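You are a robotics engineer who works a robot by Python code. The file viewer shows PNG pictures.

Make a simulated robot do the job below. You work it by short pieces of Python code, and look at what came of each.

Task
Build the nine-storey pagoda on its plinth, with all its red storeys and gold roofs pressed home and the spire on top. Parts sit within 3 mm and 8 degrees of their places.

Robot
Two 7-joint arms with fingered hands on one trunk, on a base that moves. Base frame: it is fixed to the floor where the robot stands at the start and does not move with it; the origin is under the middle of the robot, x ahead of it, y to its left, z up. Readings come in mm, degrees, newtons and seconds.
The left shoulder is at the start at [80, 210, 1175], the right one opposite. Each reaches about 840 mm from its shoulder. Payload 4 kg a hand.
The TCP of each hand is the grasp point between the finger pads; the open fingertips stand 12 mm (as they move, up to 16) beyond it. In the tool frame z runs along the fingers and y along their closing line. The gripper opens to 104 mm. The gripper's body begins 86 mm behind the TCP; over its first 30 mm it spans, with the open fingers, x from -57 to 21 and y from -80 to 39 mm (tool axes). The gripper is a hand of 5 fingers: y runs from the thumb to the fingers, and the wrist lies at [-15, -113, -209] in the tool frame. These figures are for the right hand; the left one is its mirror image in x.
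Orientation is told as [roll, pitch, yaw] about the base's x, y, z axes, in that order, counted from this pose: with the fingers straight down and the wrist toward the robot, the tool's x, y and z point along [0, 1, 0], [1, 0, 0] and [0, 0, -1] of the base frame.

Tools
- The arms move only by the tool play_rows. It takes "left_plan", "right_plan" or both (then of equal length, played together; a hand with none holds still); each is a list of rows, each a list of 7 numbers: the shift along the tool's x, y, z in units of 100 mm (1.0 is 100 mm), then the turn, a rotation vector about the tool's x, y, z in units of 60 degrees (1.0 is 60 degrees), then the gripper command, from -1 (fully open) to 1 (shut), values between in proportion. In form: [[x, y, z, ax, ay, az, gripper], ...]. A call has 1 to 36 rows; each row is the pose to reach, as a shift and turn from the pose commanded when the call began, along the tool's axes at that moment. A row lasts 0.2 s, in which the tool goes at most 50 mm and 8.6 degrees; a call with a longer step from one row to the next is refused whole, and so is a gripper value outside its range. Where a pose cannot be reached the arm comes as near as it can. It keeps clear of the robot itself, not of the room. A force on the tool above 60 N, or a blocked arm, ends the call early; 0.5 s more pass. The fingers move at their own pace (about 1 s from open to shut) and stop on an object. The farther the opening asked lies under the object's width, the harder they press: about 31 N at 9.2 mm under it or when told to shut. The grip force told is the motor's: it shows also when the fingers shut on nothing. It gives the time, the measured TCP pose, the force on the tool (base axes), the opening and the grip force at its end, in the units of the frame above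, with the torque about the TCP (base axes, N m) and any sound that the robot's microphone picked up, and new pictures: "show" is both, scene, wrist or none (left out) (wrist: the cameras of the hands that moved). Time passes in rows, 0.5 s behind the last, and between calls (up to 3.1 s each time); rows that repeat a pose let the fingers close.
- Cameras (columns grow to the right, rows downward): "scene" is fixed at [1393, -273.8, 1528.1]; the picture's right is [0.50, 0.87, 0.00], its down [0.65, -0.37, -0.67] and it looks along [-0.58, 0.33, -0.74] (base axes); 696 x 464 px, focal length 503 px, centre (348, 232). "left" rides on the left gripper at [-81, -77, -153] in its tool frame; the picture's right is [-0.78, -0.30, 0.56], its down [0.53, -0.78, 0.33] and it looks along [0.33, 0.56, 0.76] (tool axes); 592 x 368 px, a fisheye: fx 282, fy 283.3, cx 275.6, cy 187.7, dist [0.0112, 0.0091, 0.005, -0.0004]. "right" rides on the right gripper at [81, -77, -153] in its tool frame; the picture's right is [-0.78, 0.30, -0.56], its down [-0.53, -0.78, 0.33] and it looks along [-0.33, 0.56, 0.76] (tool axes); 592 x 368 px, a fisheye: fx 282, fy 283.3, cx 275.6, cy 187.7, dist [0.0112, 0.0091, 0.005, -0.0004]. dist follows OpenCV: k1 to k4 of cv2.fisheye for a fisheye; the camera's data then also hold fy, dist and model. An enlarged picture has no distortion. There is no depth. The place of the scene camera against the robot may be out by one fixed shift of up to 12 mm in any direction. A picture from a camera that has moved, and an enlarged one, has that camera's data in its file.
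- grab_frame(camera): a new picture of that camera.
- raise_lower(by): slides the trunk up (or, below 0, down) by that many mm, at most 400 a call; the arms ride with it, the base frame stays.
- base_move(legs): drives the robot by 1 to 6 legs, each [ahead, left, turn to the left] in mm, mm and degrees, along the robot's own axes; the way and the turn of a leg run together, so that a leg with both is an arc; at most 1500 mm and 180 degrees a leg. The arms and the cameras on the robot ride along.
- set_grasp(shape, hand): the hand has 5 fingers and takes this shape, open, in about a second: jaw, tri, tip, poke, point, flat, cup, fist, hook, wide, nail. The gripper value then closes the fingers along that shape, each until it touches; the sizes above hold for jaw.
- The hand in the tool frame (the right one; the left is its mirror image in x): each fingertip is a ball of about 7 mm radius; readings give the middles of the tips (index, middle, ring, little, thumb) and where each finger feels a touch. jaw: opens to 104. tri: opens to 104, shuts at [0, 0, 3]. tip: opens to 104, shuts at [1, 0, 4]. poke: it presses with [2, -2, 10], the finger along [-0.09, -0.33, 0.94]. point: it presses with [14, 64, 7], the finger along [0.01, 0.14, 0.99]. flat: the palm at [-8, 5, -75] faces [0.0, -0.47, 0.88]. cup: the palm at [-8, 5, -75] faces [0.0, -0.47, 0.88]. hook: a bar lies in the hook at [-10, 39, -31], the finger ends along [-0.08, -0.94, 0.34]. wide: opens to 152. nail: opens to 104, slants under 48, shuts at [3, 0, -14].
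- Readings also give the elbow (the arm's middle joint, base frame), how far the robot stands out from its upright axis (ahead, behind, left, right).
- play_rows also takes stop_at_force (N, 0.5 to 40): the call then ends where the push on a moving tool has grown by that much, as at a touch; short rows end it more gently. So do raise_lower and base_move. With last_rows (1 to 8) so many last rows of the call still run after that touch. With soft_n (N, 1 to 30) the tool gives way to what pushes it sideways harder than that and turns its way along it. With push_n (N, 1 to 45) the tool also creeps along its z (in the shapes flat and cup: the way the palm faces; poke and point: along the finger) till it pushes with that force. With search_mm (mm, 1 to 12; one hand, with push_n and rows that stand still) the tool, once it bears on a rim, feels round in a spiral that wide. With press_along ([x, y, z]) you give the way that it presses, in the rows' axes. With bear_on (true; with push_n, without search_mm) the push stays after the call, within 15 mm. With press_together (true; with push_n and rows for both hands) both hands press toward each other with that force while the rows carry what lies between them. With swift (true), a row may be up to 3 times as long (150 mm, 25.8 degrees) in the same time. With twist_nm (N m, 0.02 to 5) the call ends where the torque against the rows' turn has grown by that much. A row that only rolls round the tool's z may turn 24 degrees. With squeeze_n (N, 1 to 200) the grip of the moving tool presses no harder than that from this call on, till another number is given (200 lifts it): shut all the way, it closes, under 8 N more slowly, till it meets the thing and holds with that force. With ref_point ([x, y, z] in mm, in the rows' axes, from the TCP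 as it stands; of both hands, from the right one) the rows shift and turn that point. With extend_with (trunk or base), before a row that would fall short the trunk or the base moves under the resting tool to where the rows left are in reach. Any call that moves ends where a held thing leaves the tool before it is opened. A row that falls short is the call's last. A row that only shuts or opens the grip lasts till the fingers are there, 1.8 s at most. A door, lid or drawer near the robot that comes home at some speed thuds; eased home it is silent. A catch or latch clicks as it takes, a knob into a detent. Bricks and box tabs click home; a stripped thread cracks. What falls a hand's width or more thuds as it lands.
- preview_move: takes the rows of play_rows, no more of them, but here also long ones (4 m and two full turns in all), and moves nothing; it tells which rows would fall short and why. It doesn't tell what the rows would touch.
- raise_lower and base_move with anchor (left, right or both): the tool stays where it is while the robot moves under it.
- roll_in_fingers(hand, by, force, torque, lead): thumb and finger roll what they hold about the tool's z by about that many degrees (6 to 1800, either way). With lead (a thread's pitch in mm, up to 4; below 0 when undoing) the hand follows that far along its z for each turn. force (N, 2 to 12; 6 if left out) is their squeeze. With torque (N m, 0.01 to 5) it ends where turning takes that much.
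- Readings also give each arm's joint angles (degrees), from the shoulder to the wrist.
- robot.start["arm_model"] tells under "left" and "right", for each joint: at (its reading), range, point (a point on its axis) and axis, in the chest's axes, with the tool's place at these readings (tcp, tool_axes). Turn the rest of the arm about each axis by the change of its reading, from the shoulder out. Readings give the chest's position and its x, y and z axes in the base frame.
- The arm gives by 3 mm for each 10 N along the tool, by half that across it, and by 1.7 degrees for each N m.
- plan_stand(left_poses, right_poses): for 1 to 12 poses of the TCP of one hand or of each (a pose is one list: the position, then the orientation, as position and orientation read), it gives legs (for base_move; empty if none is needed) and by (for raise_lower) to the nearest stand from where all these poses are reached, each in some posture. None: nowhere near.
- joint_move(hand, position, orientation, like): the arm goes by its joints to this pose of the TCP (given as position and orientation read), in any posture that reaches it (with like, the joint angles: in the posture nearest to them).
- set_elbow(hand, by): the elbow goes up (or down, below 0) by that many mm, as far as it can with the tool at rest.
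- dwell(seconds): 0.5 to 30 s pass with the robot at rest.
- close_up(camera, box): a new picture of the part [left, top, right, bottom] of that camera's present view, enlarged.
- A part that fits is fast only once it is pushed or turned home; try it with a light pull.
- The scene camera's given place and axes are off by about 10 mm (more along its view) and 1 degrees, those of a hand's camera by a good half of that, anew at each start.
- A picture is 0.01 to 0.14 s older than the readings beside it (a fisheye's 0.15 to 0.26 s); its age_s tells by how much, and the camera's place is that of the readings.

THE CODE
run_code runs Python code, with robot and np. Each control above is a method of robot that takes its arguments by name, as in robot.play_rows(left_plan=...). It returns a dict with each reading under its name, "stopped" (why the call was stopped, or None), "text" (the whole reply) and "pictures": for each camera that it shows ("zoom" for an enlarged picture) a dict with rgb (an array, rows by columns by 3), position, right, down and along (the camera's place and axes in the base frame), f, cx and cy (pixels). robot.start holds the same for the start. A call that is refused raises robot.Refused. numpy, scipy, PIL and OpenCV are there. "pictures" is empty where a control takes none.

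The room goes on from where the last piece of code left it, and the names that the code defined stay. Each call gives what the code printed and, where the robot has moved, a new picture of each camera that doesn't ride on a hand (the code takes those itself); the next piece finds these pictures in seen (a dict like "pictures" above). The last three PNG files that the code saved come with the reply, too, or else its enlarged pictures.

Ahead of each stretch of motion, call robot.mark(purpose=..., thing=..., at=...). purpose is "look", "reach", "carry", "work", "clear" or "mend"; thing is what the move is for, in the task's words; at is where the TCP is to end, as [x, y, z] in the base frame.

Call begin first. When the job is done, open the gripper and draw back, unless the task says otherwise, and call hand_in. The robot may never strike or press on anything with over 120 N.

Request:
begin()

```text
The code runs in /workdir/runs/start0.
time: 0.0
left_position: [509.1, 268.3, 910.2]
left_orientation: [0.0, 0.1, 0.0]
left_wrist_force: [0.4, -0.1, 0.6]
left_torque: [0.02, -0.01, -0.02]
left_grip_width: 103.7
left_gripper_force: 0.0
left_shape: jaw
left_fingertips: [[-6.0, 57.9, 2.6], [11.4, 58.5, 3.7], [28.0, 59.5, 0.0], [43.1, 56.5, -19.3], [-0.4, -58.7, 1.4]]
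left_joint angles: [13.0, 27.2, 0.5, 106.7, 7.9, -97.6, -9.8]
left_elbow: [192.6, 234.8, 898.8]
right_position: [435.1, -212.2, 961.6]
right_orientation: [0.0, 0.1, 0.1]
right_wrist_force: [0.4, 0.2, -0.2]
right_torque: [0.0, -0.01, 0.0]
right_grip_width: 103.7
right_gripper_force: 0.0
right_shape: jaw
right_fingertips: [[5.9, 58.7, 3.2], [-10.9, 59.0, 3.6], [-27.3, 57.9, 0.0], [-42.6, 57.2, -19.5], [-0.3, -59.7, 2.2]]
right_joint angles: [-0.9, 26.5, 5.4, 125.1, 0.5, -114.5, -4.4]
right_elbow: [195.1, -204.6, 896.2]
trunk travel left (down, up): [-550.0, 290.0]
robot x, y, heading: [2.8, 1.2, -0.0]
stands out: [585.0, 270.0, 332.0, 275.0]
chest position: [2.5, -0.8, 1174.5]
chest axes: [[1.0, 0.0, -0.0023], [0.0, 1.0, -0.0002], [0.0023, 0.0002, 1.0]]
at 0 s; pictures: scene
```

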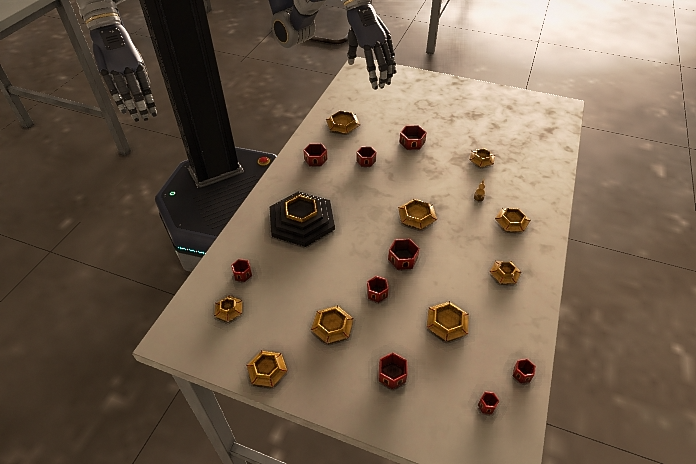

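```python
from PIL import Image
import cv2, json
print(robot.start.keys())
for k,v in robot.start.items():
    if k not in ('pictures','text'): print(k, v)
p=robot.start['pictures']['scene']
print({k:v for k,v in p.items() if k!='rgb'})
z=robot.close_up(camera='scene', box=[200,90,560,430])
print(z['text'])
zz=z['pictures']['zoom']; print({k:v for k,v in zz.items() if k!='rgb'}, zz['rgb'].shape)
```

```text
dict_keys(['stopped', 'text', 'time', 'left_position', 'left_orientation', 'left_wrist_force', 'left_torque', 'left_grip_width', 'left_gripper_force', 'left_shape', 'left_fingertips', 'left_joint angles', 'left_elbow', 'right_position', 'right_orientation', 'right_wrist_force', 'right_torque', 'right_grip_width', 'right_gripper_force', 'right_shape', 'right_fingertips', 'right_joint angles', 'right_elbow', 'trunk travel left (down, up)', 'robot x, y, heading', 'stands out', 'chest position', 'chest axes', 'pictures', 'arm_model'])
stopped None
time 0.0
left_position [509.1, 268.3, 910.2]
left_orientation [0.0, 0.1, 0.0]
left_wrist_force [0.4, -0.1, 0.6]
left_torque [0.02, -0.01, -0.02]
left_grip_width 103.7
left_gripper_force 0.0
left_shape jaw
left_fingertips [[-6.0, 57.9, 2.6], [11.4, 58.5, 3.7], [28.0, 59.5, 0.0], [43.1, 56.5, -19.3], [-0.4, -58.7, 1.4]]
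left_joint angles [13.0, 27.2, 0.5, 106.7, 7.9, -97.6, -9.8]
left_elbow [192.6, 234.8, 898.8]
right_position [435.1, -212.2, 961.6]
right_orientation [0.0, 0.1, 0.1]
right_wrist_force [0.4, 0.2, -0.2]
right_torque [0.0, -0.01, 0.0]
right_grip_width 103.7
right_gripper_force 0.0
right_shape jaw
right_fingertips [[5.9, 58.7, 3.2], [-10.9, 59.0, 3.6], [-27.3, 57.9, 0.0], [-42.6, 57.2, -19.5], [-0.3, -59.7, 2.2]]
right_joint angles [-0.9, 26.5, 5.4, 125.1, 0.5, -114.5, -4.4]
right_elbow [195.1, -204.6, 896.2]
trunk travel left (down, up) [-550.0, 290.0]
robot x, y, heading [2.8, 1.2, -0.0]
stands out [585.0, 270.0, 332.0, 275.0]
chest position [2.5, -0.8, 1174.5]
chest axes [[1.0, 0.0, -0.0023], [0.0, 1.0, -0.0002], [0.0023, 0.0002, 1.0]]
arm_model {'left': {'at': [12.95, 27.21, 0.45, 106.74, 7.91, -97.58, -9.8], 'range': [[-107.0, 107.0], [-66.0, 124.0], [-147.0, 147.0], [2.0, 147.0], [-164.0, 164.0], [-115.0, 115.0], [-172.0, 172.0]], 'point': [[77.1, 209.8, 70.3], [77.3, 209.8, 0.3], [117.6, 219.0, -79.6], [194.3, 236.4, -275.4], [247.8, 249.5, -194.2], [390.3, 283.9, -52.3], [432.6, 283.9, -108.0]], 'axis': [[-0.0023, -0.0002, 1.0], [0.2242, -0.9746, 0.0003], [-0.4477, -0.1027, 0.8883], [0.231, -0.973, 0.004], [-0.6983, -0.1686, -0.6957], [0.1356, -0.9854, 0.1027], [-0.6046, -0.0001, 0.7965]], 'slides': [False, False, False, False, False, False, False], 'tcp': [504.5, 268.9, -261.1], 'tool_axes': [[0.0, 1.0, 0.0002], [1.0, 0.0, 0.0035], [0.0035, 0.0002, -1.0]]}, 'right': {'at': [-0.87, 26.5, 5.35, 125.11, 0.5, -114.53, -4.36], 'range': [[-107.0, 107.0], [-66.0, 124.0], [-147.0, 147.0], [2.0, 147.0], [-164.0, 164.0], [-115.0, 115.0], [-172.0, 172.0]], 'point': [[77.1, -210.2, 70.2], [77.3, -210.2, 0.2], [117.6, -209.6, -80.2], [193.9, -206.5, -276.9], [221.6, -212.4, -183.0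], [317.8, -226.5, -3.6], [360.1, -226.5, -59.4]], 'axis': [[0.0023, 0.0002, -1.0], [0.0151, -0.9999, -0.0001], [0.4481, 0.0069, -0.8939], [-0.0683, -0.9968, -0.042], [0.4715, -0.0693, 0.8792], [-0.0606, -0.9971, -0.0461], [0.6047, 0.0001, -0.7965]], 'slides': [False, False, False, False, False, False, False], 'tcp': [432.0, -211.5, -212.4], 'tool_axes': [[0.0, 1.0, 0.0001], [1.0, 0.0, 0.0036], [0.0036, 0.0001, -1.0]]}}
{'position': array([1393. , -273.8, 1528.1]), 'right': array([0.4984, 0.867 , 0.    ]), 'down': array([ 0.6453, -0.3709, -0.6679]), 'along': array([-0.579 ,  0.3328, -0.7443]), 'f': 503.2, 'cx': 348.0, 'cy': 232.0, 'age_s': 0.102}
1.36 times; it has an f, cx and cy of its own
{'position': array([1393. , -273.8, 1528.1]), 'right': array([0.4984, 0.867 , 0.    ]), 'down': array([ 0.6453, -0.3709, -0.6679]), 'along': array([-0.579 ,  0.3328, -0.7443]), 'f': 686.7, 'cx': 304.3, 'cy': 193.8, 'age_s': 0.102} (464, 696, 3)
at 0 s; pictures: 002_zoom.png
```

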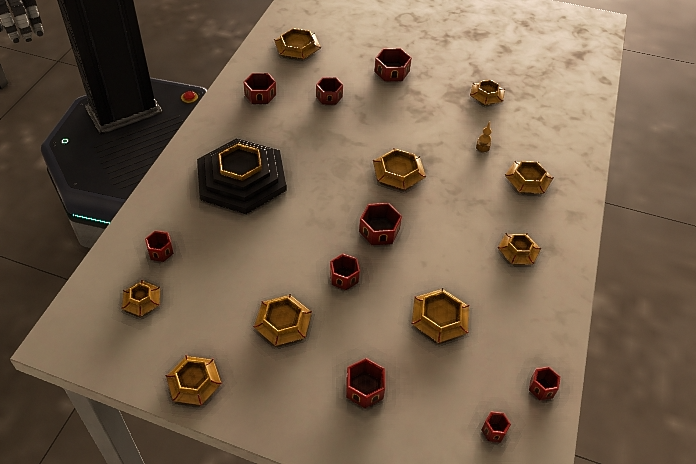

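```python
items={'plinth':(302,217),'spire':(480,191),
'Ra':(342,122),'Rb':(482,157),'Rc':(418,213),'Rd':(512,219),'Re':(505,272),'Rf':(228,308),'Rg':(332,324),'Rh':(448,320),'Ri':(267,368),
'Sa':(315,154),'Sb':(366,156),'Sc':(412,137),'Sd':(404,253),'Se':(377,288),'Sf':(241,270),'Sg':(393,370),'Sh':(524,370),'Si':(488,402)}
Z={}
for k,(u,v) in items.items():
    z=robot.close_up(camera='scene', box=[u-58,v-38,u+58,v+39])
    Z[k]=z['pictures']['zoom']
print(z['text'], Z['Si']['f'])
def save(name,arr): Image.fromarray(np.ascontiguousarray(arr)).save(name)
def gam(a,g=0.7): return (255*(a/255.)**g).astype(np.uint8)
def sheet(keys,n,w=400,h=400):
    rows=[]
    for i in range(0,len(keys),n):
        r=[]
        for k in keys[i:i+n]:
            a=Z[k]['rgb']; H,W=a.shape[:2]
            a=gam(a[H//2-h//2:H//2+h//2,W//2-w//2:W//2+w//2]).copy()
            cv2.putText(a,k,(5,25),cv2.FONT_HERSHEY_SIMPLEX,0.8,(255,255,255),2)
            r.append(a)
        while len(r)<n: r.append(np.zeros_like(r[0]))
        rows.append(np.hstack(r))
    return np.vstack(rows)
save('a.png',sheet([k for k in items if k[0]=='R'],3,340,320))
save('b.png',sheet([k for k in items if k[0]=='S'],3,300,300))
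save('c.png',np.hstack([gam(Z['plinth']['rgb'],0.5),gam(Z['spire']['rgb'])]))
```

```text
6.00 times; it has an f, cx and cy of its own 3019.2
at 0 s; pictures: a.png, b.png, c.png
```

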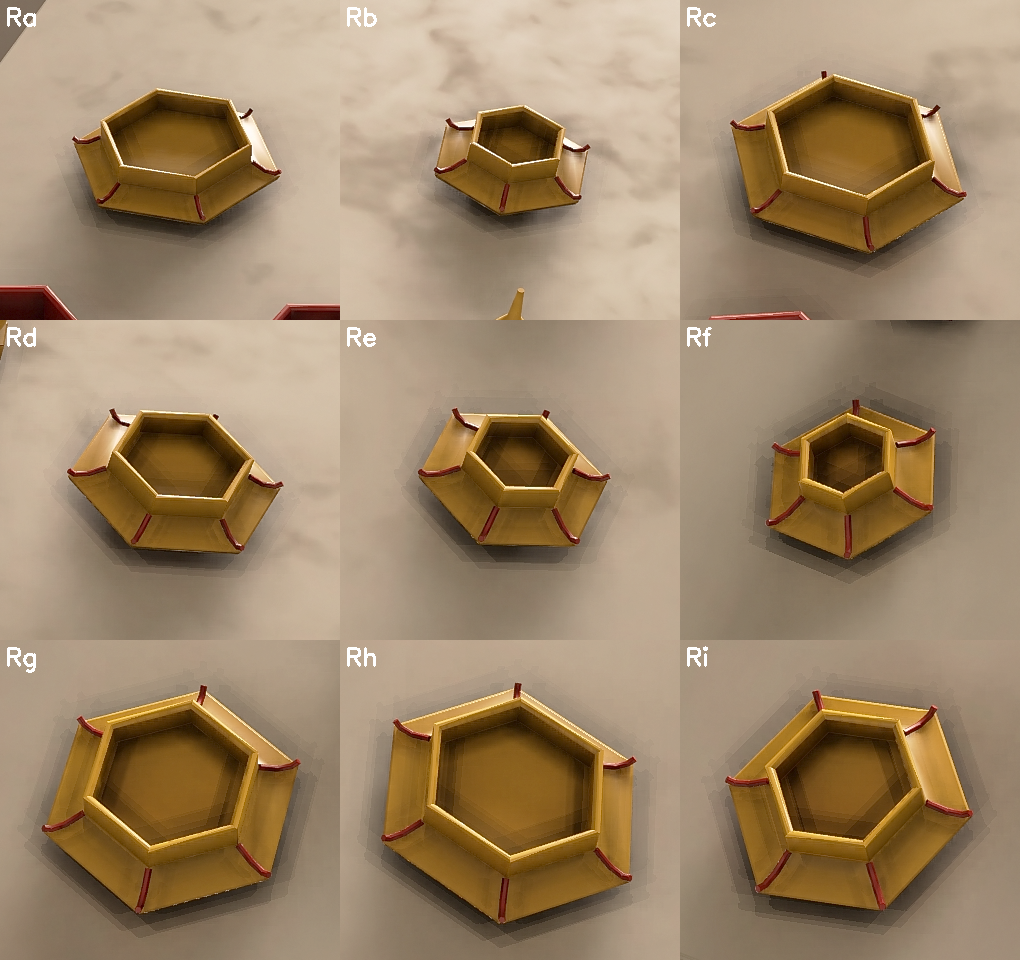

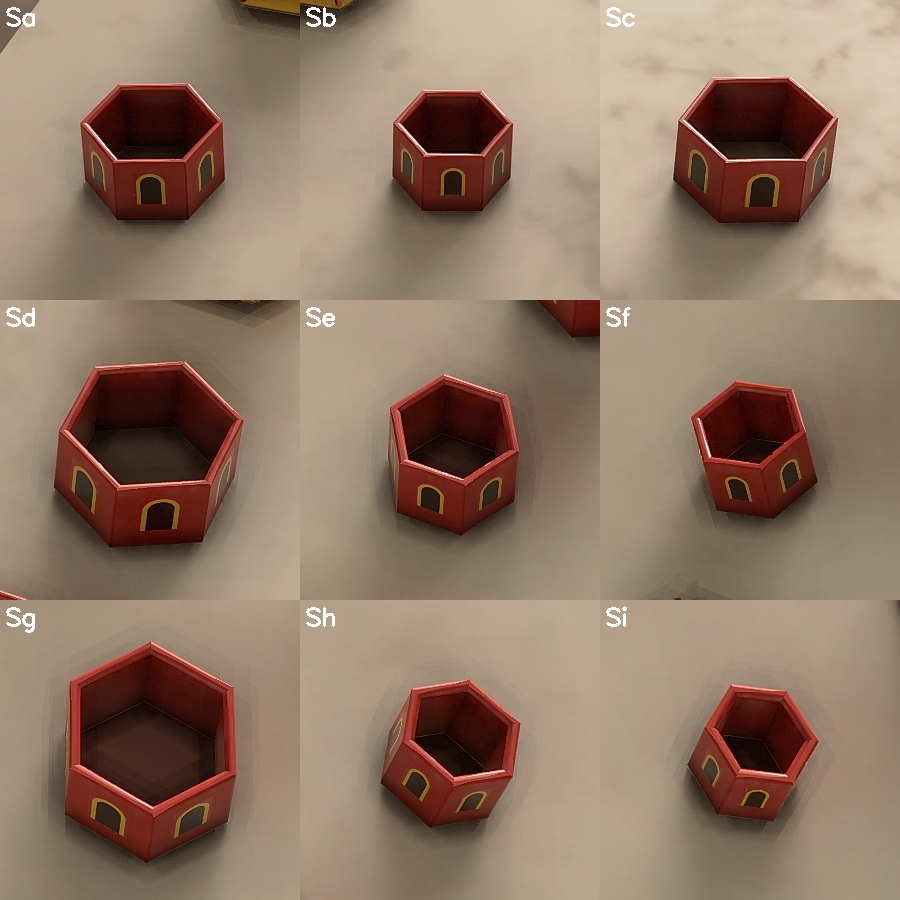

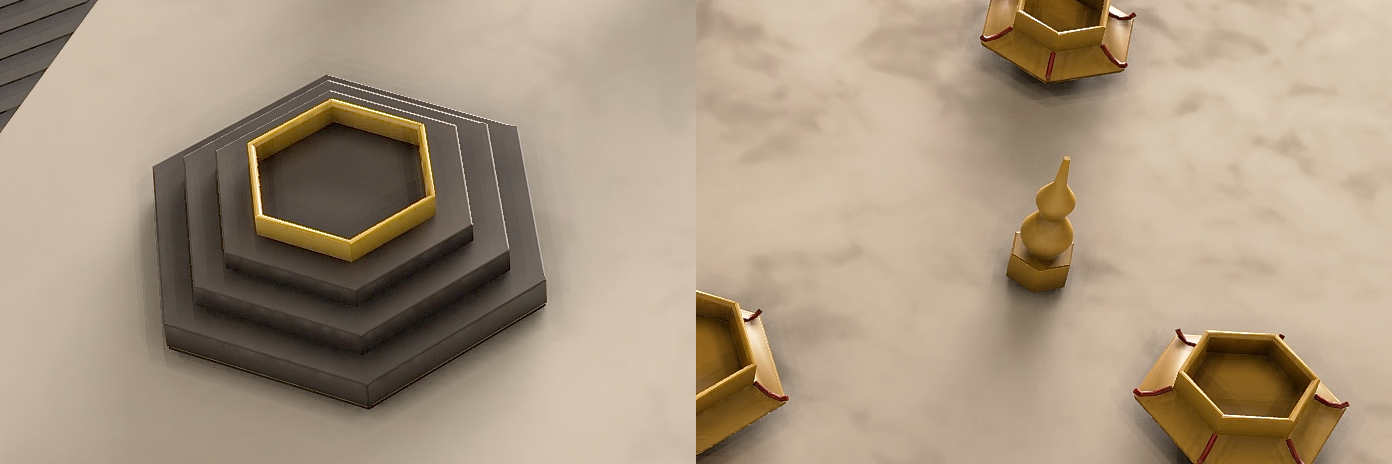

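```python
L0=robot.grab_frame(camera='left'); R0=robot.grab_frame(camera='right')
print(L0['text'])
L0=L0['pictures']['left']; R0=R0['pictures']['right']
for p in (L0,R0): print({k:v for k,v in p.items() if k!='rgb'})
save('a.png',cv2.resize(L0['rgb'],None,fx=2,fy=2,interpolation=cv2.INTER_CUBIC))
save('b.png',cv2.resize(R0['rgb'],None,fx=2,fy=2,interpolation=cv2.INTER_CUBIC))
```

```text
taken
{'position': array([ 431. ,  187.5, 1062.7]), 'right': array([-0.2972, -0.7773, -0.5544]), 'down': array([-0.7773,  0.5343, -0.3322]), 'along': array([ 0.5545,  0.3323, -0.763 ]), 'f': 282.0, 'cx': 275.6, 'cy': 187.7, 'fy': 283.3, 'dist': array([ 0.0112,  0.0091,  0.005 , -0.0004]), 'model': 'fisheye', 'age_s': 0.194}
{'position': array([ 361.3, -130.3, 1113.3]), 'right': array([ 0.2973, -0.7765,  0.5556]), 'down': array([-0.7769, -0.5351, -0.332 ]), 'along': array([ 0.555 , -0.3329, -0.7623]), 'f': 282.0, 'cx': 275.6, 'cy': 187.7, 'fy': 283.3, 'dist': array([ 0.0112,  0.0091,  0.005 , -0.0004]), 'model': 'fisheye', 'age_s': 0.231}
at 0 s; pictures: a.png, b.png
```

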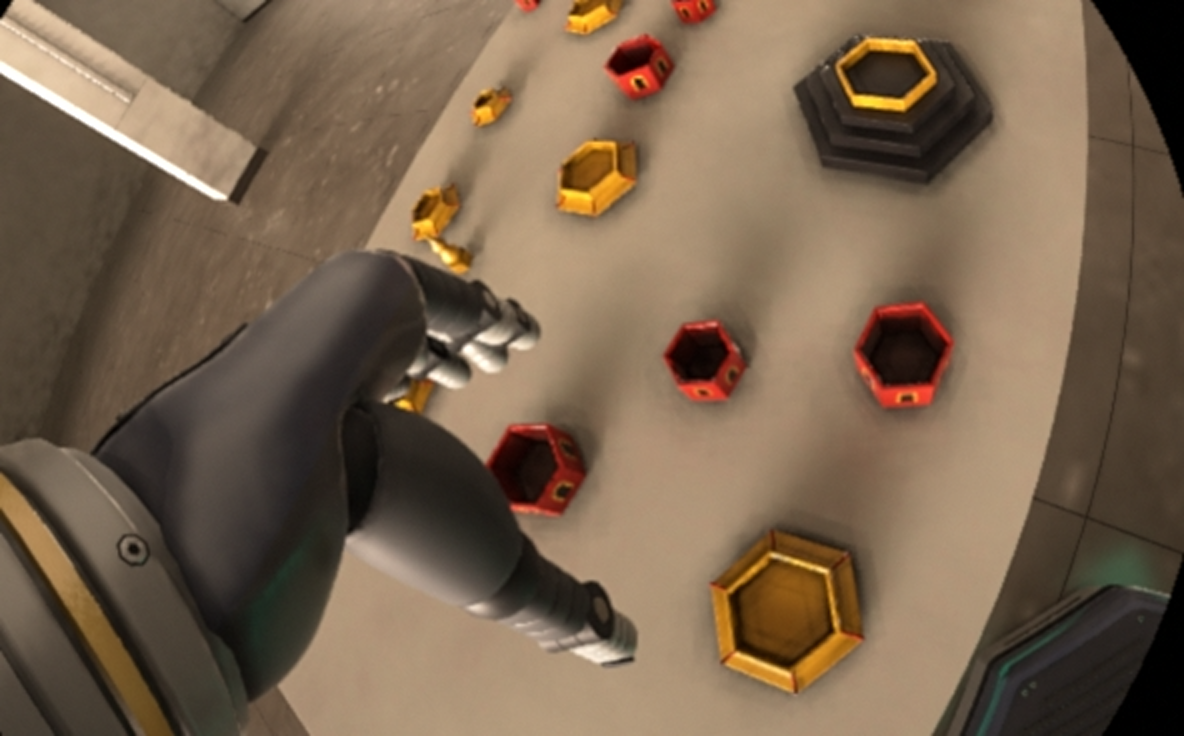

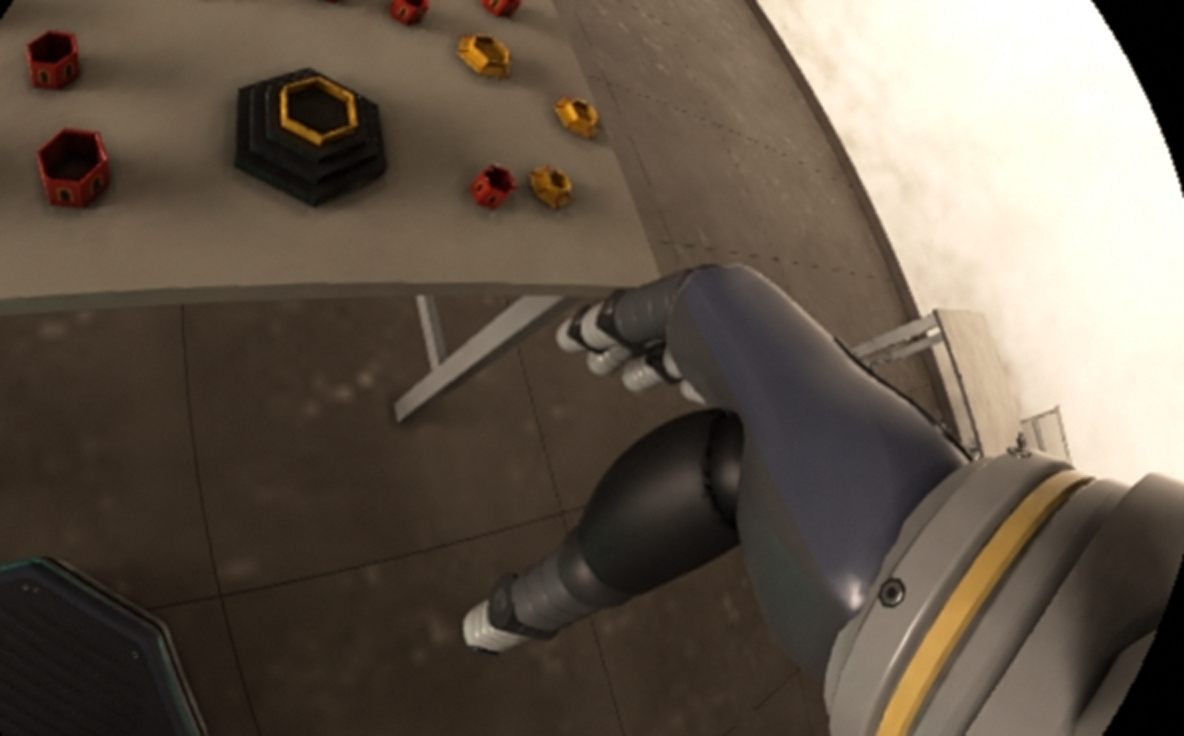

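```python
def camR(p): return np.array([p['right'],p['down'],p['along']],float)
def ray(p,u,v):
    if p.get('model')=='fisheye':
        K=np.array([[p['f'],0,p['cx']],[0,p['fy'],p['cy']],[0,0,1.]])
        xy=cv2.fisheye.undistortPoints(np.array([[[u,v]]],float),K,np.array(p['dist'],float)).ravel()
        d=np.array([xy[0],xy[1],1])
    else:
        d=np.array([(u-p['cx'])/p['f'],(v-p['cy'])/p.get('fy',p['f']),1])
    d=camR(p).T@d
    return d/np.linalg.norm(d)
def proj(p,P):
    P=np.atleast_2d(P); c=(P-p['position'])@camR(p).T
    if p.get('model')=='fisheye':
        r=np.hypot(c[:,0],c[:,1]); th=np.arctan2(r,c[:,2]); k=p['dist']
        td=th*(1+k[0]*th**2+k[1]*th**4+k[2]*th**6+k[3]*th**8)
        return np.c_[p['cx']+p['f']*td*c[:,0]/r,p['cy']+p['fy']*td*c[:,1]/r]
    return np.c_[p['cx']+p['f']*c[:,0]/c[:,2],p['cy']+p.get('fy',p['f'])*c[:,1]/c[:,2]]
def onz(p,u,v,z):
    d=ray(p,u,v); return p['position']+d*(z-p['position'][2])/d[2]
def tri(obs):
    A=np.zeros((3,3));b=np.zeros(3)
    for p,u,v in obs:
        d=ray(p,u,v);M=np.eye(3)-np.outer(d,d);A+=M;b+=M@p['position']
    P=np.linalg.solve(A,b)
    return P,[round(float(np.linalg.norm(np.cross(P-p['position'],ray(p,u,v)))),1) for p,u,v in obs]
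S0=robot.start['pictures']['scene']
np.set_printoptions(precision=1,suppress=True,linewidth=150)
print(tri([(Z['plinth'],342,167),(L0,443,36),(R0,159,54)]))
print(tri([(S0,315,150),(L0,451,173),(R0,36,76)]))
print(tri([(S0,366,152),(L0,350,178),(R0,26,23)]))
zl=robot.close_up(camera='left',box=[385,5,505,100])['pictures']['zoom']
zr=robot.close_up(camera='right',box=[100,20,220,110])['pictures']['zoom']
for p in (zl,zr): print({k:v for k,v in p.items() if k!='rgb'},p['rgb'].shape)
save('a.png',np.hstack([gam(zl['rgb']),gam(zr['rgb'])]))
```

```text
(array([694.5,   4.8, 774.2]), [8.1, 4.6, 5.1])
(array([535.7, 122.8, 766.3]), [5.9, 3.5, 5.1])
(array([601.1, 224.7, 764.1]), [6.4, 4.3, 3.9])
{'position': array([ 431. ,  187.5, 1062.7]), 'right': array([-0.3, -0.8, -0.6]), 'down': array([-0.8,  0.5, -0.3]), 'along': array([ 0.6,  0.3, -0.8]), 'f': 712.2, 'cx': -300.5, 'cy': 769.4, 'age_s': 0.194} (592, 592, 3)
{'position': array([ 361.3, -130.3, 1113.3]), 'right': array([ 0.3, -0.8,  0.6]), 'down': array([-0.8, -0.5, -0.3]), 'along': array([ 0.6, -0.3, -0.8]), 'f': 961.9, 'cx': 788.6, 'cy': 807.7, 'age_s': 0.231} (592, 592, 3)
at 0 s; pictures: a.png
```

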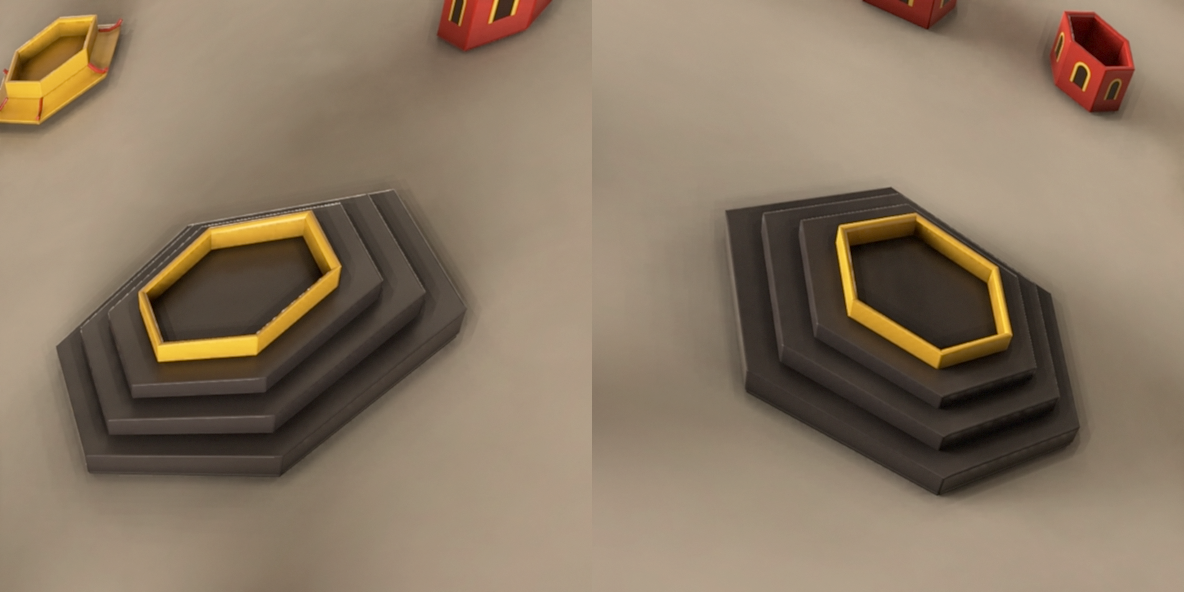

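```python
from scipy.optimize import least_squares
from scipy.spatial.transform import Rotation as Rot
Sp={'Sa':((0,0),[(81,123),(120,84),(188,83),(223,121),(186,162),(114,164)],[(85,180),(118,220),(188,219),(224,179)]),
'Sb':((300,0),[(393,121),(424,90),(483,90),(513,121),(485,155),(423,155)],[(393,177),(422,211),(482,211),(510,177)]),
'Sc':((600,0),[(678,121),(712,78),(790,77),(838,117),(807,161),(725,162)],[(673,179),(720,222),(799,222),(831,177)]),
'Sd':((0,300),[(59,430),(96,366),(185,361),(243,421),(210,485),(115,489)],[(55,487),(110,547),(203,542),(236,480)]),
'Se':((300,300),[(390,408),(444,375),(508,394),(519,450),(465,483),(399,463)],[(397,514),(461,535),(514,502)]),
'Sf':((600,300),[(692,418),(735,381),(792,390),(806,434),(763,469),(705,461)],[(717,510),(774,518),(817,483)]),
'Sg':((0,600),[(71,682),(151,642),(234,688),(236,774),(153,815),(70,768)],[(66,815),(147,863),(228,822)]),
'Sh':((300,600),[(412,688),(470,680),(520,723),(513,776),(454,783),(403,740)],[(381,784),(431,826),(489,819)]),
'Si':((600,600),[(731,684),(785,692),(818,741),(798,783),(742,776),(709,727)],[(687,766),(720,814),(774,821)])}
def hexv(x,y,z,af,yaw):
    # af: across flats; yaw: direction of a face normal (deg)
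    a=np.radians(yaw+30+60*np.arange(6)); r=af/np.sqrt(3)
    return np.c_[x+r*np.cos(a),y+r*np.sin(a),np.full(6,z)]
def near(pr,pts):
    pts=np.array(pts,float); d=pts[:,None]-pr[None]; i=np.argmin((d**2).sum(2),1); return (pts-pr[i]).ravel()
def inithex(p,pts,z):
    P=np.array([onz(p,u,v,z) for u,v in pts]); c=P.mean(0); d=P-c
    yaw=np.degrees(np.angle(np.mean(np.exp(6j*np.arctan2(d[:,1],d[:,0]))))/6)-30
    return c[0],c[1],np.hypot(d[:,0],d[:,1]).mean()*np.sqrt(3),(yaw+30)%60-30
ZT=735
F={}
for k,(o,top,bot) in Sp.items():
    top=np.array(top)-o+np.array([198,82]); bot=np.array(bot)-o+np.array([198,82])
    x0=list(inithex(Z[k],top,ZT+30))+[30]
    f=lambda q: np.r_[near(proj(Z[k],hexv(q[0],q[1],ZT+q[4],q[2],q[3])),top),near(proj(Z[k],hexv(q[0],q[1],ZT,q[2],q[3])),bot)]
    r=least_squares(f,x0); F[k]=r.x
    print(k,r.x,round(np.sqrt(np.mean(r.fun**2)),2))
Rp={'Ra':((0,0),[(101,121),(156,89),(232,99),(251,146),(196,179),(120,167)],[(100,205),(203,222),(279,175)]),
'Rb':((340,0),[(478,113),(525,105),(564,128),(558,160),(509,168),(470,143)],[(435,174),(502,216),(580,200)]),
'Rc':((680,0),[(767,109),(834,74),(917,99),(934,162),(868,199),(783,173)],[(755,214),(870,252),(965,199)]),
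'Rd':((0,320),[(112,452),(140,410),(212,413),(254,460),(227,501),(156,499)],[(134,547),(240,553),(69,475)]),
'Re':((340,320),[(463,451),(486,415),(546,416),(578,454),(558,490),(497,489)],[(481,545),(578,547),(420,476)]),
'Rf':((680,320),[(801,435),(847,414),(893,433),(892,474),(846,497),(800,478)],[(769,527),(848,559),(932,512)]),
'Rg':((0,640),[(103,721),(196,699),(258,754),(238,828),(148,851),(84,797)],[(45,832),(141,914),(270,879)]),
'Rh':((340,640),[(433,727),(520,693),(604,747),(598,832),(510,862),(427,805)],[(384,842),(502,924),(631,882)]),
'Ri':((680,640),[(766,766),(823,708),(901,718),(922,789),(866,846),(787,836)],[(757,893),(884,911),(971,818)])}
for k,(o,top,bot) in Rp.items():
    top=np.array(top)-o+np.array([178,72]); bot=np.array(bot)-o+np.array([178,72])
    x0=list(inithex(Z[k],top,ZT+25)); x0+= [x0[2]+25,10]
    f=lambda q: np.r_[near(proj(Z[k],hexv(q[0],q[1],ZT+25,q[2],q[3])),top),near(proj(Z[k],hexv(q[0],q[1],ZT+q[5],q[4],q[3])),bot)]
    r=least_squares(f,x0); F[k]=r.x
    print(k,r.x,round(np.sqrt(np.mean(r.fun**2)),2))
print(inithex(Z['plinth'],[(247,143),(331,98),(425,123),(436,196),(352,242),(256,215)],775))
for uv in [(133,353),(349,60),(584,101),(545,463),(305,430)]: print(onz(S0,*uv,ZT))
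```

```text
Sa [531.5 131.3  48.9 -29.1  29.4] 0.66
Sb [597.7 234.4  41.1  29.4  28.5] 0.6
Sc [593.  372.9  57.3 -28.5  30.6] 0.58
Sd [894.9 140.9  53.  -26.3  30.4] 0.96
Se [940.3  50.4  37.1   7.1  27.7] 0.88
Sf [ 770.5 -154.6   32.9   20.7   26.1] 0.7
Sg [1093.8  -15.6   44.8   -2.5   28.8] 0.62
Sh [1202.7  174.6   29.2  -20.6   25.6] 0.91
Si [1215.7   87.    25.    24.2   25.1] 1.49
Ra [447.3 255.   58.3  15.2  79.2  11.5] 0.62
Rb [738.2 474.7  34.6 -16.8  57.3  11.8] 1.14
Rc [813.9 232.   54.4   5.8  75.7  11.3] 0.72
Rd [929.7 397.8  42.9  25.4  64.1  11.2] 0.91
Re [1028.9  289.1   31.2   27.9   53.1   11.5] 2.24
Rf [ 839.3 -208.3   26.9    5.9   49.    11.5] 1.68
Rg [963.6 -59.1  46.7 -12.9  68.3  11.2] 1.45
Rh [1060.8  124.6   50.5  -10.1   72.7   11.4] 1.46
Ri [ 983.8 -195.5   38.6   21.4   60.9   11.2] 0.88
(np.float64(696.2843618171268), np.float64(12.24067434728362), np.float64(62.70474433668884), np.float64(9.173876368279586))
[ 834.9 -385.   735. ]
[165.6 435.2 735. ]
[679.4 888.5 735. ]
[1326.9  105.   735. ]
[1103.5 -185.   735. ]
at 0 s; pictures: none, as the robot has not moved
```

```python
def zoom_at(cam,p,P,half):
    u,v=proj(p,np.array(P,float))[0]
    H,W=p['rgb'].shape[:2]
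    b=[max(0,u-half),max(0,v-half),min(W,u+half),min(H,v+half)]
    return robot.close_up(camera=cam,box=[float(x) for x in b])['pictures']['zoom']
za=zoom_at('left',L0,[447,250,755],42); zb=zoom_at('left',L0,[535,123,755],32)
print(za['f'],zb['f'])
save('a.png',np.hstack([gam(za['rgb']),gam(zb['rgb'])]))
zc=zoom_at('left',L0,[812,225,750],25); zd=zoom_at('right',R0,[839,-212,750],20)
print(zc['f'],zd['f'])
save('b.png',np.hstack([gam(zc['rgb']),gam(zd['rgb'])]))
def up(a,box,s): return cv2.resize(gam(a[box[1]:box[3],box[0]:box[2]]),None,fx=s,fy=s,interpolation=cv2.INTER_CUBIC)
save('c.png',np.hstack([up(Z['Rh']['rgb'],[208,100,488,380],2.5),up(Z['Sg']['rgb'],[208,100,488,380],2.5)]))
```

```text
1390.5 1729.0
2208.4 2208.4
at 0 s; pictures: a.png, b.png, c.png
```

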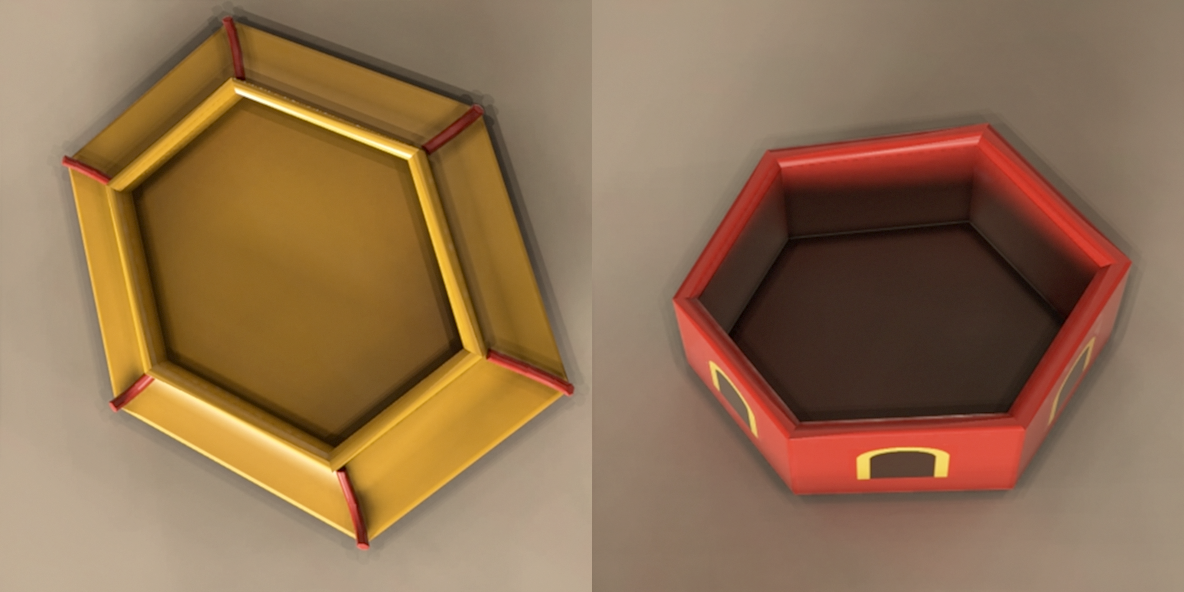

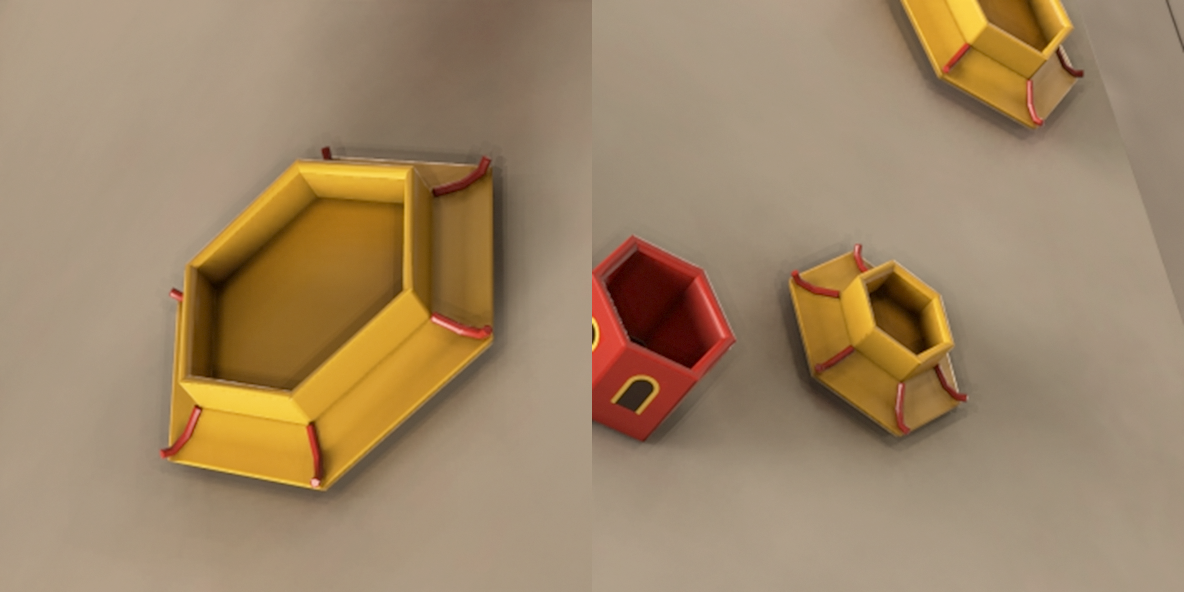

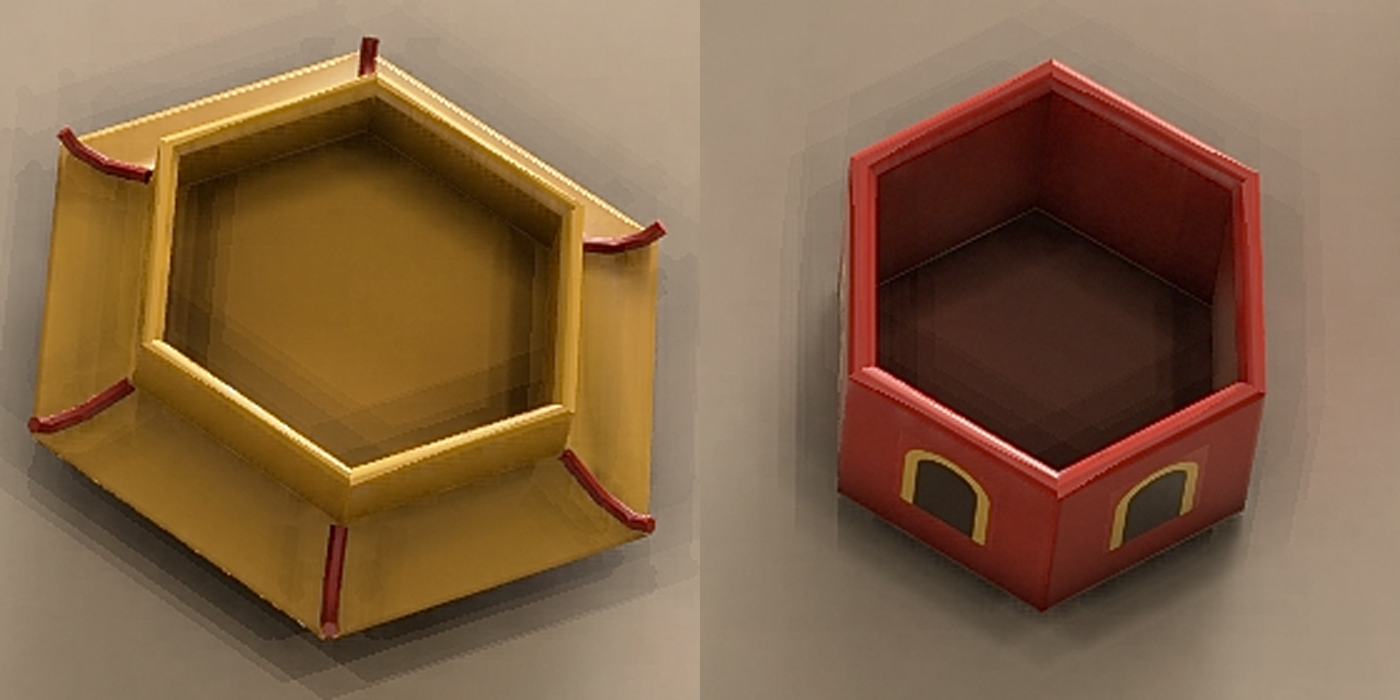

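```python
from scipy.ndimage import map_coordinates, gaussian_filter1d, gaussian_filter
from scipy.spatial import ConvexHull
def hexl(af,z):
    a=np.radians(30+60*np.arange(6)); r=af/np.sqrt(3)
    return np.c_[r*np.cos(a),r*np.sin(a),np.full(6,float(z))]
NRM=np.c_[np.cos(np.radians(60+60*np.arange(6))),np.sin(np.radians(60+60*np.arange(6))),np.zeros(6)]  # normal of face between vertex i and i+1
# an edge is (ringA,iA,ringB,iB,t0,t1,kind); a model is a function shape->dict of rings (local coordinates, origin = bottom centre)
def rings(kind,s):
    if kind=='S': return {'top':hexl(s['af'],s['H']),'bot':hexl(s['af'],0)}
    if kind=='R': return {'top':hexl(s['af'],s['H']),'et':hexl(s['ef'],s['he']),'eb':hexl(s['ef'],s['he']-s['te']),'cb':hexl(s['af'],s['H']-s['hc'])}
    if kind=='P': return {'top':hexl(s['af'],s['H']),'cb':hexl(s['af'],s['H']-s['hc']),'pb':hexl(s['pf'],0),'pt':hexl(s['pf'],s['ph'])}
def edges(kind,s,camloc):
    E=[]; rg=rings(kind,s)
    def facing(r): return [ (camloc-(rg[r][i]+rg[r][(i+1)%6])/2)@NRM[i]/np.linalg.norm(camloc) for i in range(6)]
    if kind=='S':
        f=facing('top')
        for i in range(6):
            j=(i+1)%6
            if f[i]>0.03: E.append(('bot',i,'bot',j,.1,.9,'sil'))
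            if f[i]<-0.03: E.append(('top',i,'top',j,.1,.9,'sil'))
            elif f[i]>0.15: E.append(('top',i,'top',j,.1,.9,'rim'))
            if f[i]*f[j]<0 and min(abs(f[i]),abs(f[j]))>0.03: E.append(('top',j,'bot',j,.15,.85,'sil'))
    if kind=='R':
        f=facing('et'); g=facing('top')
        for i in range(6):
            j=(i+1)%6
            # far eave edges may be hidden by the collar
            mid=(rg['et'][i]+rg['et'][j])/2; d=camloc-mid; d=d/d[2]; q=mid+d*(s['H']-s['he'])
            hid=q@NRM[i]<s['af']/2+1.0
            if f[i]>0: E.append(('eb',i,'eb',j,.15,.85,'sil'))
            elif not hid: E.append(('et',i,'et',j,.15,.85,'sil'))
            if g[i]<0: E.append(('top',i,'top',j,.12,.88,'sil' if q@NRM[i]<s['af']/2-0.5 else 'rim2'))
            else: E.append(('top',i,'top',j,.12,.88,'rim'))
    if kind=='P':
        g=facing('top'); f=facing('pt')
        for i in range(6):
            j=(i+1)%6
            if g[i]<-0.02: E.append(('top',i,'top',j,.1,.9,'sil'))
            if g[i]>0.05: E.append(('cb',i,'cb',j,.1,.9,'sil'))
            if f[i]<-0.02 and f[i]>-0.45: E.append(('pt',i,'pt',j,.1,.9,'dark'))
    return E
def chroma(rgb,col):
    a=rgb.astype(float); s=a.sum(-1)+45
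    if col=='red': return (a[...,0]-a[...,1])/s*3
    if col=='gold': return (a[...,1]*0.6+a[...,0]*0.4-a[...,2])/s*3
def measure(pic,kind,s,Rm,T,rng,col=None,step=5,use=('sil',),mask=None):
    col=col or ('red' if kind=='S' else 'gold')
    camloc=Rm.T@(pic['position']-T); rg=rings(kind,s); out=[]
    img=pic['rgb'].astype(float); H,W=img.shape[:2]
    cen=proj(pic,T+Rm@np.array([0,0,s['H']*0.6]))[0]
    ts=np.arange(-rng-4,rng+4.01,0.5)
    for e in edges(kind,s,camloc):
        if e[6] not in use: continue
        A=proj(pic,T+Rm@rg[e[0]][e[1]])[0]; B=proj(pic,T+Rm@rg[e[2]][e[3]])[0]
        Ln=np.linalg.norm(B-A)
        if Ln<8: continue
        d=(B-A)/Ln; n=np.array([d[1],-d[0]])
        c2=cen if e[6] in('sil','dark') else proj(pic,T+Rm@np.array([0,0,s['H']]))[0]
        if n@((A+B)/2-c2)<0: n=-n
        m=max(2,int(Ln*(e[5]-e[4])/step))
        for t in np.linspace(e[4],e[5],m):
            p=A+(B-A)*t
            if not(rng+6<p[0]<W-rng-6 and rng+6<p[1]<H-rng-6): continue
            if mask is not None and not mask(p): continue
            pts=p[None,None]+ts[None,:,None]*n+np.array([-1.5,-.5,.5,1.5])[:,None,None]*d
            prof=np.stack([map_coordinates(img[...,c],[pts[...,1],pts[...,0]],order=1,mode='nearest').mean(0) for c in range(3)],-1)
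            ok=np.abs(ts)<=rng
            g=np.linalg.norm(gaussian_filter1d(prof,1.6,axis=0,order=1),axis=1)*2
            if e[6]=='sil':
                ch=chroma(prof,col); gc=-gaussian_filter1d(ch,2.5,order=1)*2
                i0=np.argmax(np.where(ok,gc,-9))
                if gc[i0]<0.035: continue
                ok2=np.abs(ts-ts[i0])<=1.5
                i=np.argmax(np.where(ok2,g,-9))
                if g[i]<2: continue
            else:
                i=np.argmax(np.where(ok,g,-9))
                if g[i]<4: continue
            if i<=0 or i>=len(ts)-1: continue
            den=g[i-1]-2*g[i]+g[i+1]; o=0.5*(g[i-1]-g[i+1])/den if den<0 else 0
            out.append((e,p+n*(ts[i]+0.5*np.clip(o,-1,1))))
    return out
def pack(ms):
    by={}
    for e,p in ms: by.setdefault(e,[]).append(p)
    return [(e,np.array(v)) for e,v in by.items()]
def resid(pic,kind,s,Rm,T,pk):
    rg=rings(kind,s); pr={k:proj(pic,T+v@Rm.T) for k,v in rg.items()}; out=[]
    for e,pts in pk:
        A=pr[e[0]][e[1]];B=pr[e[2]][e[3]];d=(B-A)/np.linalg.norm(B-A)
        out.append((pts-A)@np.array([d[1],-d[0]]))
    return np.concatenate(out) if out else np.zeros(0)
def Rz(deg): return Rot.from_euler('z',deg,degrees=True).as_matrix()
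def draw(pic,objs,sc=1,g=0.7,img=None):
    im=cv2.resize(gam(pic['rgb'],g),None,fx=sc,fy=sc,interpolation=cv2.INTER_CUBIC) if img is None else img
    for kind,s,Rm,T,pk in objs:
        rg=rings(kind,s); pr={k:(proj(pic,T+v@Rm.T)+0.5)*sc-0.5 for k,v in rg.items()}
        for e in edges(kind,s,Rm.T@(pic['position']-T)):
            cv2.line(im,tuple((pr[e[0]][e[1]]*16).astype(int).tolist()),tuple((pr[e[2]][e[3]]*16).astype(int).tolist()),(0,255,255),1,cv2.LINE_AA,4)
        for e,pts in (pk or []):
            for p in pts: cv2.circle(im,tuple((((p+0.5)*sc-0.5)*16).astype(int).tolist()),20,(0,0,255),-1,cv2.LINE_AA,4)
    return im
order=['Sc','Ra','Sd','Rc','Sa','Rh','Sg','Rg','Sb','Rd','Se','Ri','Sf','Rb','Sh','Re','Si','Rf']
SH={}; PO={}; tiles=[]
for k in order:
    q=F[k]; kind=k[0]
    if kind=='S': names=['af','H']; s={'af':q[2],'H':q[4]}
    else: names=['af','ef','he']; s={'af':q[2],'H':25,'ef':q[4],'he':12.5,'te':1.2,'hc':7}
    x=np.r_[q[0],q[1],q[3],[s[n] for n in names]]
    def un(x): return dict(s,**dict(zip(names,x[3:]))),Rz(x[2]),np.array([x[0],x[1],ZT])
    for rng in (6,4,3):
        pk=pack(measure(Z[k],kind,*un(x),rng,use=('sil','rim2') if kind=='R' else ('sil',)))
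        r=least_squares(lambda x: np.r_[resid(Z[k],kind,*un(x),pk),0.5*(x[3]-q[2])],x,loss='soft_l1',f_scale=0.5); x=r.x
    SH[k]=un(x)[0]; PO[k]=x[:3].copy()
    print(k,x,len(r.fun),round(np.median(np.abs(r.fun)),2))
    tiles.append(draw(Z[k],[(kind,*un(x),pk)],1)[82:382,198:498])
save('a.png',np.vstack([np.hstack(tiles[i:i+6]) for i in (0,6,12)]))
```

```text
Sc [593.2 372.5 -29.3  57.   30.2] 76 0.17
Ra [446.9 254.9  15.1  57.3  80.1  12.5] 64 0.18
Sd [894.4 140.8 -25.5  53.2  29.1] 91 0.28
Rc [813.6 231.8   6.5  53.   75.9  12. ] 102 0.29
Sa [531.4 130.9 -29.9  49.   29. ] 69 0.17
Rh [1061.4  123.9  -10.5   50.8   71.9   13.3] 147 0.18
Sg [1093.9  -15.6   -2.8   44.6   29. ] 95 0.56
Rg [964.  -59.7 -12.9  46.6  68.   13.1] 138 0.18
Sb [597.3 234.3  29.2  41.2  27.3] 61 0.15
Rd [930.  396.9  25.   43.1  64.2  13.2] 75 0.37
Se [940.5  50.6   6.1  36.2  28.4] 69 0.85
Ri [ 982.9 -195.6   21.6   37.3   60.4   10.5] 140 0.34
Sf [ 770.2 -154.9   21.    33.1   26.2] 51 0.29
Rb [738.4 474.4 -17.1  34.8  56.9  13.2] 54 0.15
Sh [1202.6  174.6  -20.8   29.4   24.3] 67 0.41
Re [1029.1  288.6   28.7   30.9   52.4   12.8] 79 0.43
Si [1214.    90.1   22.3   31.2   11.4] 40 0.27
Rf [ 835.4 -208.2    6.6   20.4   48.8    6.8] 84 0.24
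at 0 s; pictures: a.png
```

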